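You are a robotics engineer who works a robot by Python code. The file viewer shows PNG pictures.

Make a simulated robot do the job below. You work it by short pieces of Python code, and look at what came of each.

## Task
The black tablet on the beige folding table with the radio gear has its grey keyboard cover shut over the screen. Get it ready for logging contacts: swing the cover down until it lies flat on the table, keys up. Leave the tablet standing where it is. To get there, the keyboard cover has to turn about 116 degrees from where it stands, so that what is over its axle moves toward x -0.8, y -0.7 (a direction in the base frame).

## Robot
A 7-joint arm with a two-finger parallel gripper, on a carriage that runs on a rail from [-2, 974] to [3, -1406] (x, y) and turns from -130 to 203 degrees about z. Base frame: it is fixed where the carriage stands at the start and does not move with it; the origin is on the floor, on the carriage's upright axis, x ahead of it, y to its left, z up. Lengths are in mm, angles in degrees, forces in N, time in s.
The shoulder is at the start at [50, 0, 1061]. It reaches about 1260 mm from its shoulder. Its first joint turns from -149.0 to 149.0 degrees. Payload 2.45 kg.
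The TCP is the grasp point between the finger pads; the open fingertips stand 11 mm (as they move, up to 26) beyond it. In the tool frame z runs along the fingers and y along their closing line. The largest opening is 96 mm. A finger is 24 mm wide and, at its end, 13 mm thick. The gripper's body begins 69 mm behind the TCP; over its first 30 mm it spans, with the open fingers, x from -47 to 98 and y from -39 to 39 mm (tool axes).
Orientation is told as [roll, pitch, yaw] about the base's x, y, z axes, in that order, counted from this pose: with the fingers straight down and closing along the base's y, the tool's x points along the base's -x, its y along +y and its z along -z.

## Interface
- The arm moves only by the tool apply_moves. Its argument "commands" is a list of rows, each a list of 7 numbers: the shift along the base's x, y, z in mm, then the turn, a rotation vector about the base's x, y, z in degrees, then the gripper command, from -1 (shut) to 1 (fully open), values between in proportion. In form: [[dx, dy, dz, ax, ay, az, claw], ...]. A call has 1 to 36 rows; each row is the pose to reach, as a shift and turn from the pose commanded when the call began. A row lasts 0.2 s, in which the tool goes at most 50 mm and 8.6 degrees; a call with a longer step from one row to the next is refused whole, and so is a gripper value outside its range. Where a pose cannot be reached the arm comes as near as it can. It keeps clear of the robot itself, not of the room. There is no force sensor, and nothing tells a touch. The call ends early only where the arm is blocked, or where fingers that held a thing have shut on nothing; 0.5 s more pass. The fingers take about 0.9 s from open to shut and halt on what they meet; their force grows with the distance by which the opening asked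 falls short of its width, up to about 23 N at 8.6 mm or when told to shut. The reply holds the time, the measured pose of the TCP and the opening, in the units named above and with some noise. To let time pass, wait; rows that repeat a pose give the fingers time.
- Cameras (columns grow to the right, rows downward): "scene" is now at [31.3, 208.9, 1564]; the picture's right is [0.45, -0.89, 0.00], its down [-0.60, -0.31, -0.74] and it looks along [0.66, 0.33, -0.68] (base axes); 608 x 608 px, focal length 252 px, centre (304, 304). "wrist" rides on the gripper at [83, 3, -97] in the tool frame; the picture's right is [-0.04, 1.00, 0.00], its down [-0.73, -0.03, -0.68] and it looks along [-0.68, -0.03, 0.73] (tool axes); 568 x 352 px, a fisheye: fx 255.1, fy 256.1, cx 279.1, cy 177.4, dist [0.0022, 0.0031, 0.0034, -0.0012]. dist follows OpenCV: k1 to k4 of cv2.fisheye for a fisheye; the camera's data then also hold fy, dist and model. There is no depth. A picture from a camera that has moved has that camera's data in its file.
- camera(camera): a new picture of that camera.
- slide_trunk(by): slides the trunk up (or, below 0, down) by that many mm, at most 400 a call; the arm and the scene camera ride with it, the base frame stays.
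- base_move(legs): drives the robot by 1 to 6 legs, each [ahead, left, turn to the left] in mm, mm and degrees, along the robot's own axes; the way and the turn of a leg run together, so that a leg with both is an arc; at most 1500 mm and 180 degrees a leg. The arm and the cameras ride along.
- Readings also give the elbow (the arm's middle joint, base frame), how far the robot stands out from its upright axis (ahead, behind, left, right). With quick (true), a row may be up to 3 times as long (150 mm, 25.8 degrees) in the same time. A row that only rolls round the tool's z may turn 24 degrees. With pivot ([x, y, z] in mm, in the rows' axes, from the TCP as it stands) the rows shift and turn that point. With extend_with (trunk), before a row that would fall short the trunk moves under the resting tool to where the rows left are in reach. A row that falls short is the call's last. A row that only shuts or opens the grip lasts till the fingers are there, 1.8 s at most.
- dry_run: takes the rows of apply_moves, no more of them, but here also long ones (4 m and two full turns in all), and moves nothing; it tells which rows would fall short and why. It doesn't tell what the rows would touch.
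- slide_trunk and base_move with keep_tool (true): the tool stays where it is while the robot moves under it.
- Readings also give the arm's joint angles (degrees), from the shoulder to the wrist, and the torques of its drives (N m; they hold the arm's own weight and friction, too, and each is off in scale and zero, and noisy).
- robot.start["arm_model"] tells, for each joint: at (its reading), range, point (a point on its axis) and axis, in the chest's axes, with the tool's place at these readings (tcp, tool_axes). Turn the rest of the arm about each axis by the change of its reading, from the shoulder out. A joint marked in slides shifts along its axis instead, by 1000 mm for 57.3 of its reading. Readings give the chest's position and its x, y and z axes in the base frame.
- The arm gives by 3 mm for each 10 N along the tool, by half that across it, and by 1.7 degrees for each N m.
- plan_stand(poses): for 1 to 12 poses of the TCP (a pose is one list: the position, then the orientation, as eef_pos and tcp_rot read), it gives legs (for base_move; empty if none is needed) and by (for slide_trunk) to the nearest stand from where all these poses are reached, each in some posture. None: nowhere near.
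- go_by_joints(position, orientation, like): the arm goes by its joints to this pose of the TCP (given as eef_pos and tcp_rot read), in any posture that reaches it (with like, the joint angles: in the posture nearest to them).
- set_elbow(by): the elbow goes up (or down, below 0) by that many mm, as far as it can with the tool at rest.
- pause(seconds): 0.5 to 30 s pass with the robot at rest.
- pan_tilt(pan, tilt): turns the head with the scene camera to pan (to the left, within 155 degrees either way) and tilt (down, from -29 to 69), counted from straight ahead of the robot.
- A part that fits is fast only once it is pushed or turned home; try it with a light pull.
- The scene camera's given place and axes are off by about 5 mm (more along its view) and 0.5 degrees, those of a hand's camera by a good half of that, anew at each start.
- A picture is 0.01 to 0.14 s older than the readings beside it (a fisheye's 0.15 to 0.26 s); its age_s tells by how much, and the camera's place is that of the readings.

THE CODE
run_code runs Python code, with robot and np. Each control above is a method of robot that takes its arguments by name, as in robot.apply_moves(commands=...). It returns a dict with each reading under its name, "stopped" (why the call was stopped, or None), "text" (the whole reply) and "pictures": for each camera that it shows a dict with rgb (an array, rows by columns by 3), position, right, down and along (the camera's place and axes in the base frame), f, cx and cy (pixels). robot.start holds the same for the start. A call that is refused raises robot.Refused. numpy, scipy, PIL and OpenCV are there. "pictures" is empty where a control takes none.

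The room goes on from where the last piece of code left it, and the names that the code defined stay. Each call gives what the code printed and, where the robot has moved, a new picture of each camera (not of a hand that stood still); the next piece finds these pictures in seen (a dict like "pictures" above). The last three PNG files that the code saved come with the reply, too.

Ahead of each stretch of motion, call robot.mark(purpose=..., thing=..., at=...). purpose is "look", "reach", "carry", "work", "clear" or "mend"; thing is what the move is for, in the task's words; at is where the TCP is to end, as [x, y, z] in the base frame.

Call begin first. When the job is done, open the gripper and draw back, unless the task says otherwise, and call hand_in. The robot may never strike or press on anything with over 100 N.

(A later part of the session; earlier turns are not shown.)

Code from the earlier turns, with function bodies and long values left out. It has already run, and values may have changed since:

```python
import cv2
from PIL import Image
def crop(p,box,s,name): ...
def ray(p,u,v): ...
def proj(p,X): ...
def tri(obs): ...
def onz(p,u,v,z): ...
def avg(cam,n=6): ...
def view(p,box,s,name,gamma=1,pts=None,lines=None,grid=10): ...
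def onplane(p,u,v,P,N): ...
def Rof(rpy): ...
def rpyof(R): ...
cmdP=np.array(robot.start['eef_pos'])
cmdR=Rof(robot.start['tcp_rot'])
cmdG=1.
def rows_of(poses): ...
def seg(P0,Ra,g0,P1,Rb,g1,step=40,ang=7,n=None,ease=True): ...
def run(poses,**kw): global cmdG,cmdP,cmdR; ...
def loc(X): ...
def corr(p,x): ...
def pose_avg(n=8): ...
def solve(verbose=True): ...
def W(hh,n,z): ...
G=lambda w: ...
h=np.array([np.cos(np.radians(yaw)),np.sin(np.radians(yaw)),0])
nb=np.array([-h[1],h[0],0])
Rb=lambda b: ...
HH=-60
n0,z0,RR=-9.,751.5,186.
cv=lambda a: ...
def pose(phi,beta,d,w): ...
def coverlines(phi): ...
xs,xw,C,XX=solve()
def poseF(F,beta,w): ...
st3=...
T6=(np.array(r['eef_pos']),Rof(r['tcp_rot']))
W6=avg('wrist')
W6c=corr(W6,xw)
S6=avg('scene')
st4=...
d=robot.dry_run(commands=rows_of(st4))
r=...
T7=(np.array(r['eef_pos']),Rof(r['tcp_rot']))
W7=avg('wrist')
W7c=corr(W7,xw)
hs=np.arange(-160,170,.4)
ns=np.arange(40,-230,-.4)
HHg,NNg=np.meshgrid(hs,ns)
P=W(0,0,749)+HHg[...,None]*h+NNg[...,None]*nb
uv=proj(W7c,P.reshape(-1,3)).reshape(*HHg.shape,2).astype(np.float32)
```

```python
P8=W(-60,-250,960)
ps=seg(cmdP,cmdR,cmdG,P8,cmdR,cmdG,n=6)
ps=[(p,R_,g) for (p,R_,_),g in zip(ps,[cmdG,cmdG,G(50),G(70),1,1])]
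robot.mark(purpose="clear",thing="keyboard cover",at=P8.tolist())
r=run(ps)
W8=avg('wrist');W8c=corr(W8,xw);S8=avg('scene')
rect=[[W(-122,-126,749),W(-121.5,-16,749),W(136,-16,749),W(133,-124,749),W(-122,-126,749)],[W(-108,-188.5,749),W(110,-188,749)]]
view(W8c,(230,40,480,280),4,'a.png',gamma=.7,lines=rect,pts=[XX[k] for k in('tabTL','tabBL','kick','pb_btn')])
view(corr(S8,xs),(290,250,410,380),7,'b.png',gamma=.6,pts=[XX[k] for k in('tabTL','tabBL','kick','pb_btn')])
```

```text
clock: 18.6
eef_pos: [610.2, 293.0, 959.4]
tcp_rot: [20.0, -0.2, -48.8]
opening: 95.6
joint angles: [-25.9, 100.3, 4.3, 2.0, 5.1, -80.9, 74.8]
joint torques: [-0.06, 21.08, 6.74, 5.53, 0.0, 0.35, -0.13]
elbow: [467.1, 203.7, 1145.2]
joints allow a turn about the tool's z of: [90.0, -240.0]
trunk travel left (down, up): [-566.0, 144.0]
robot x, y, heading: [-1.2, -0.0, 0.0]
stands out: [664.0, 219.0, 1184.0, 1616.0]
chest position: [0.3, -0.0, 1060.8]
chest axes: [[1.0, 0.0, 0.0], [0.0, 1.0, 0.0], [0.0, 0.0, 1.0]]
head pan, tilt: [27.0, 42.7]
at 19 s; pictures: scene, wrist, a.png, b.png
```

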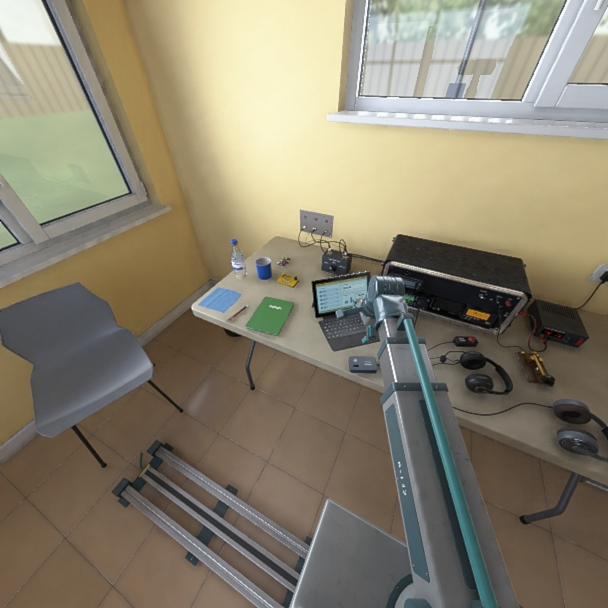

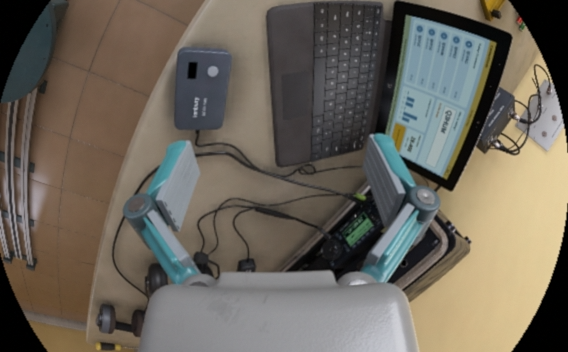

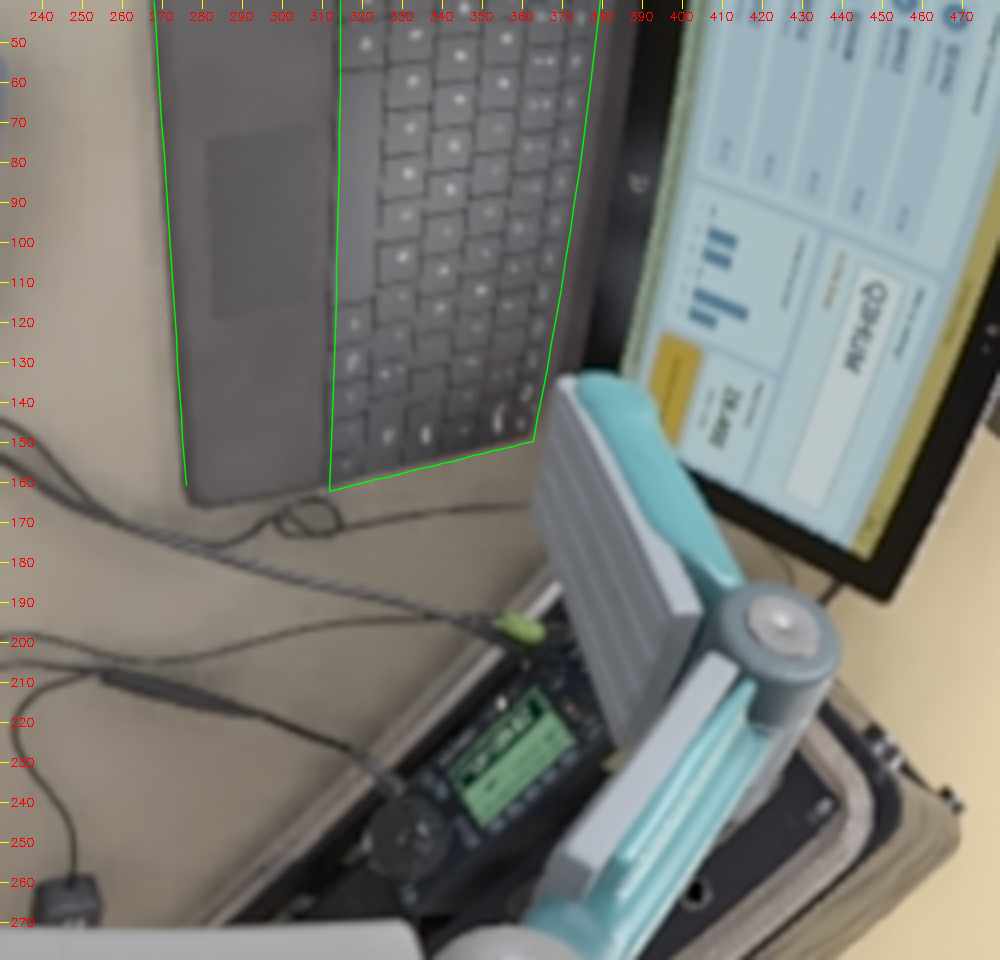

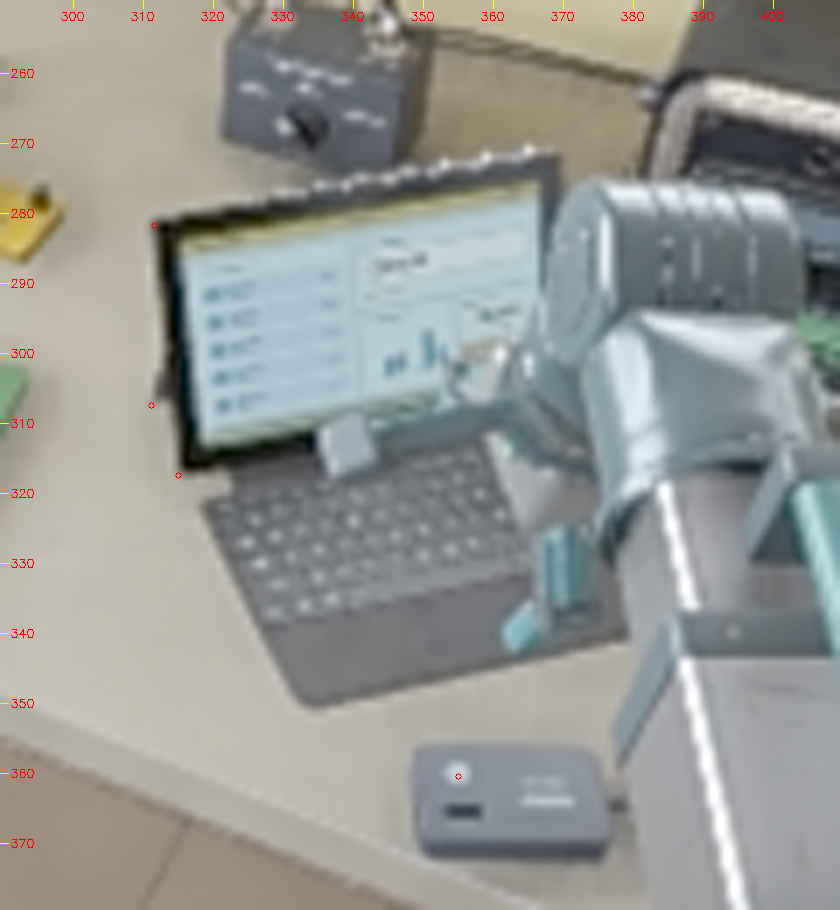

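Request:
hand_in()

```text
Handed in.
```

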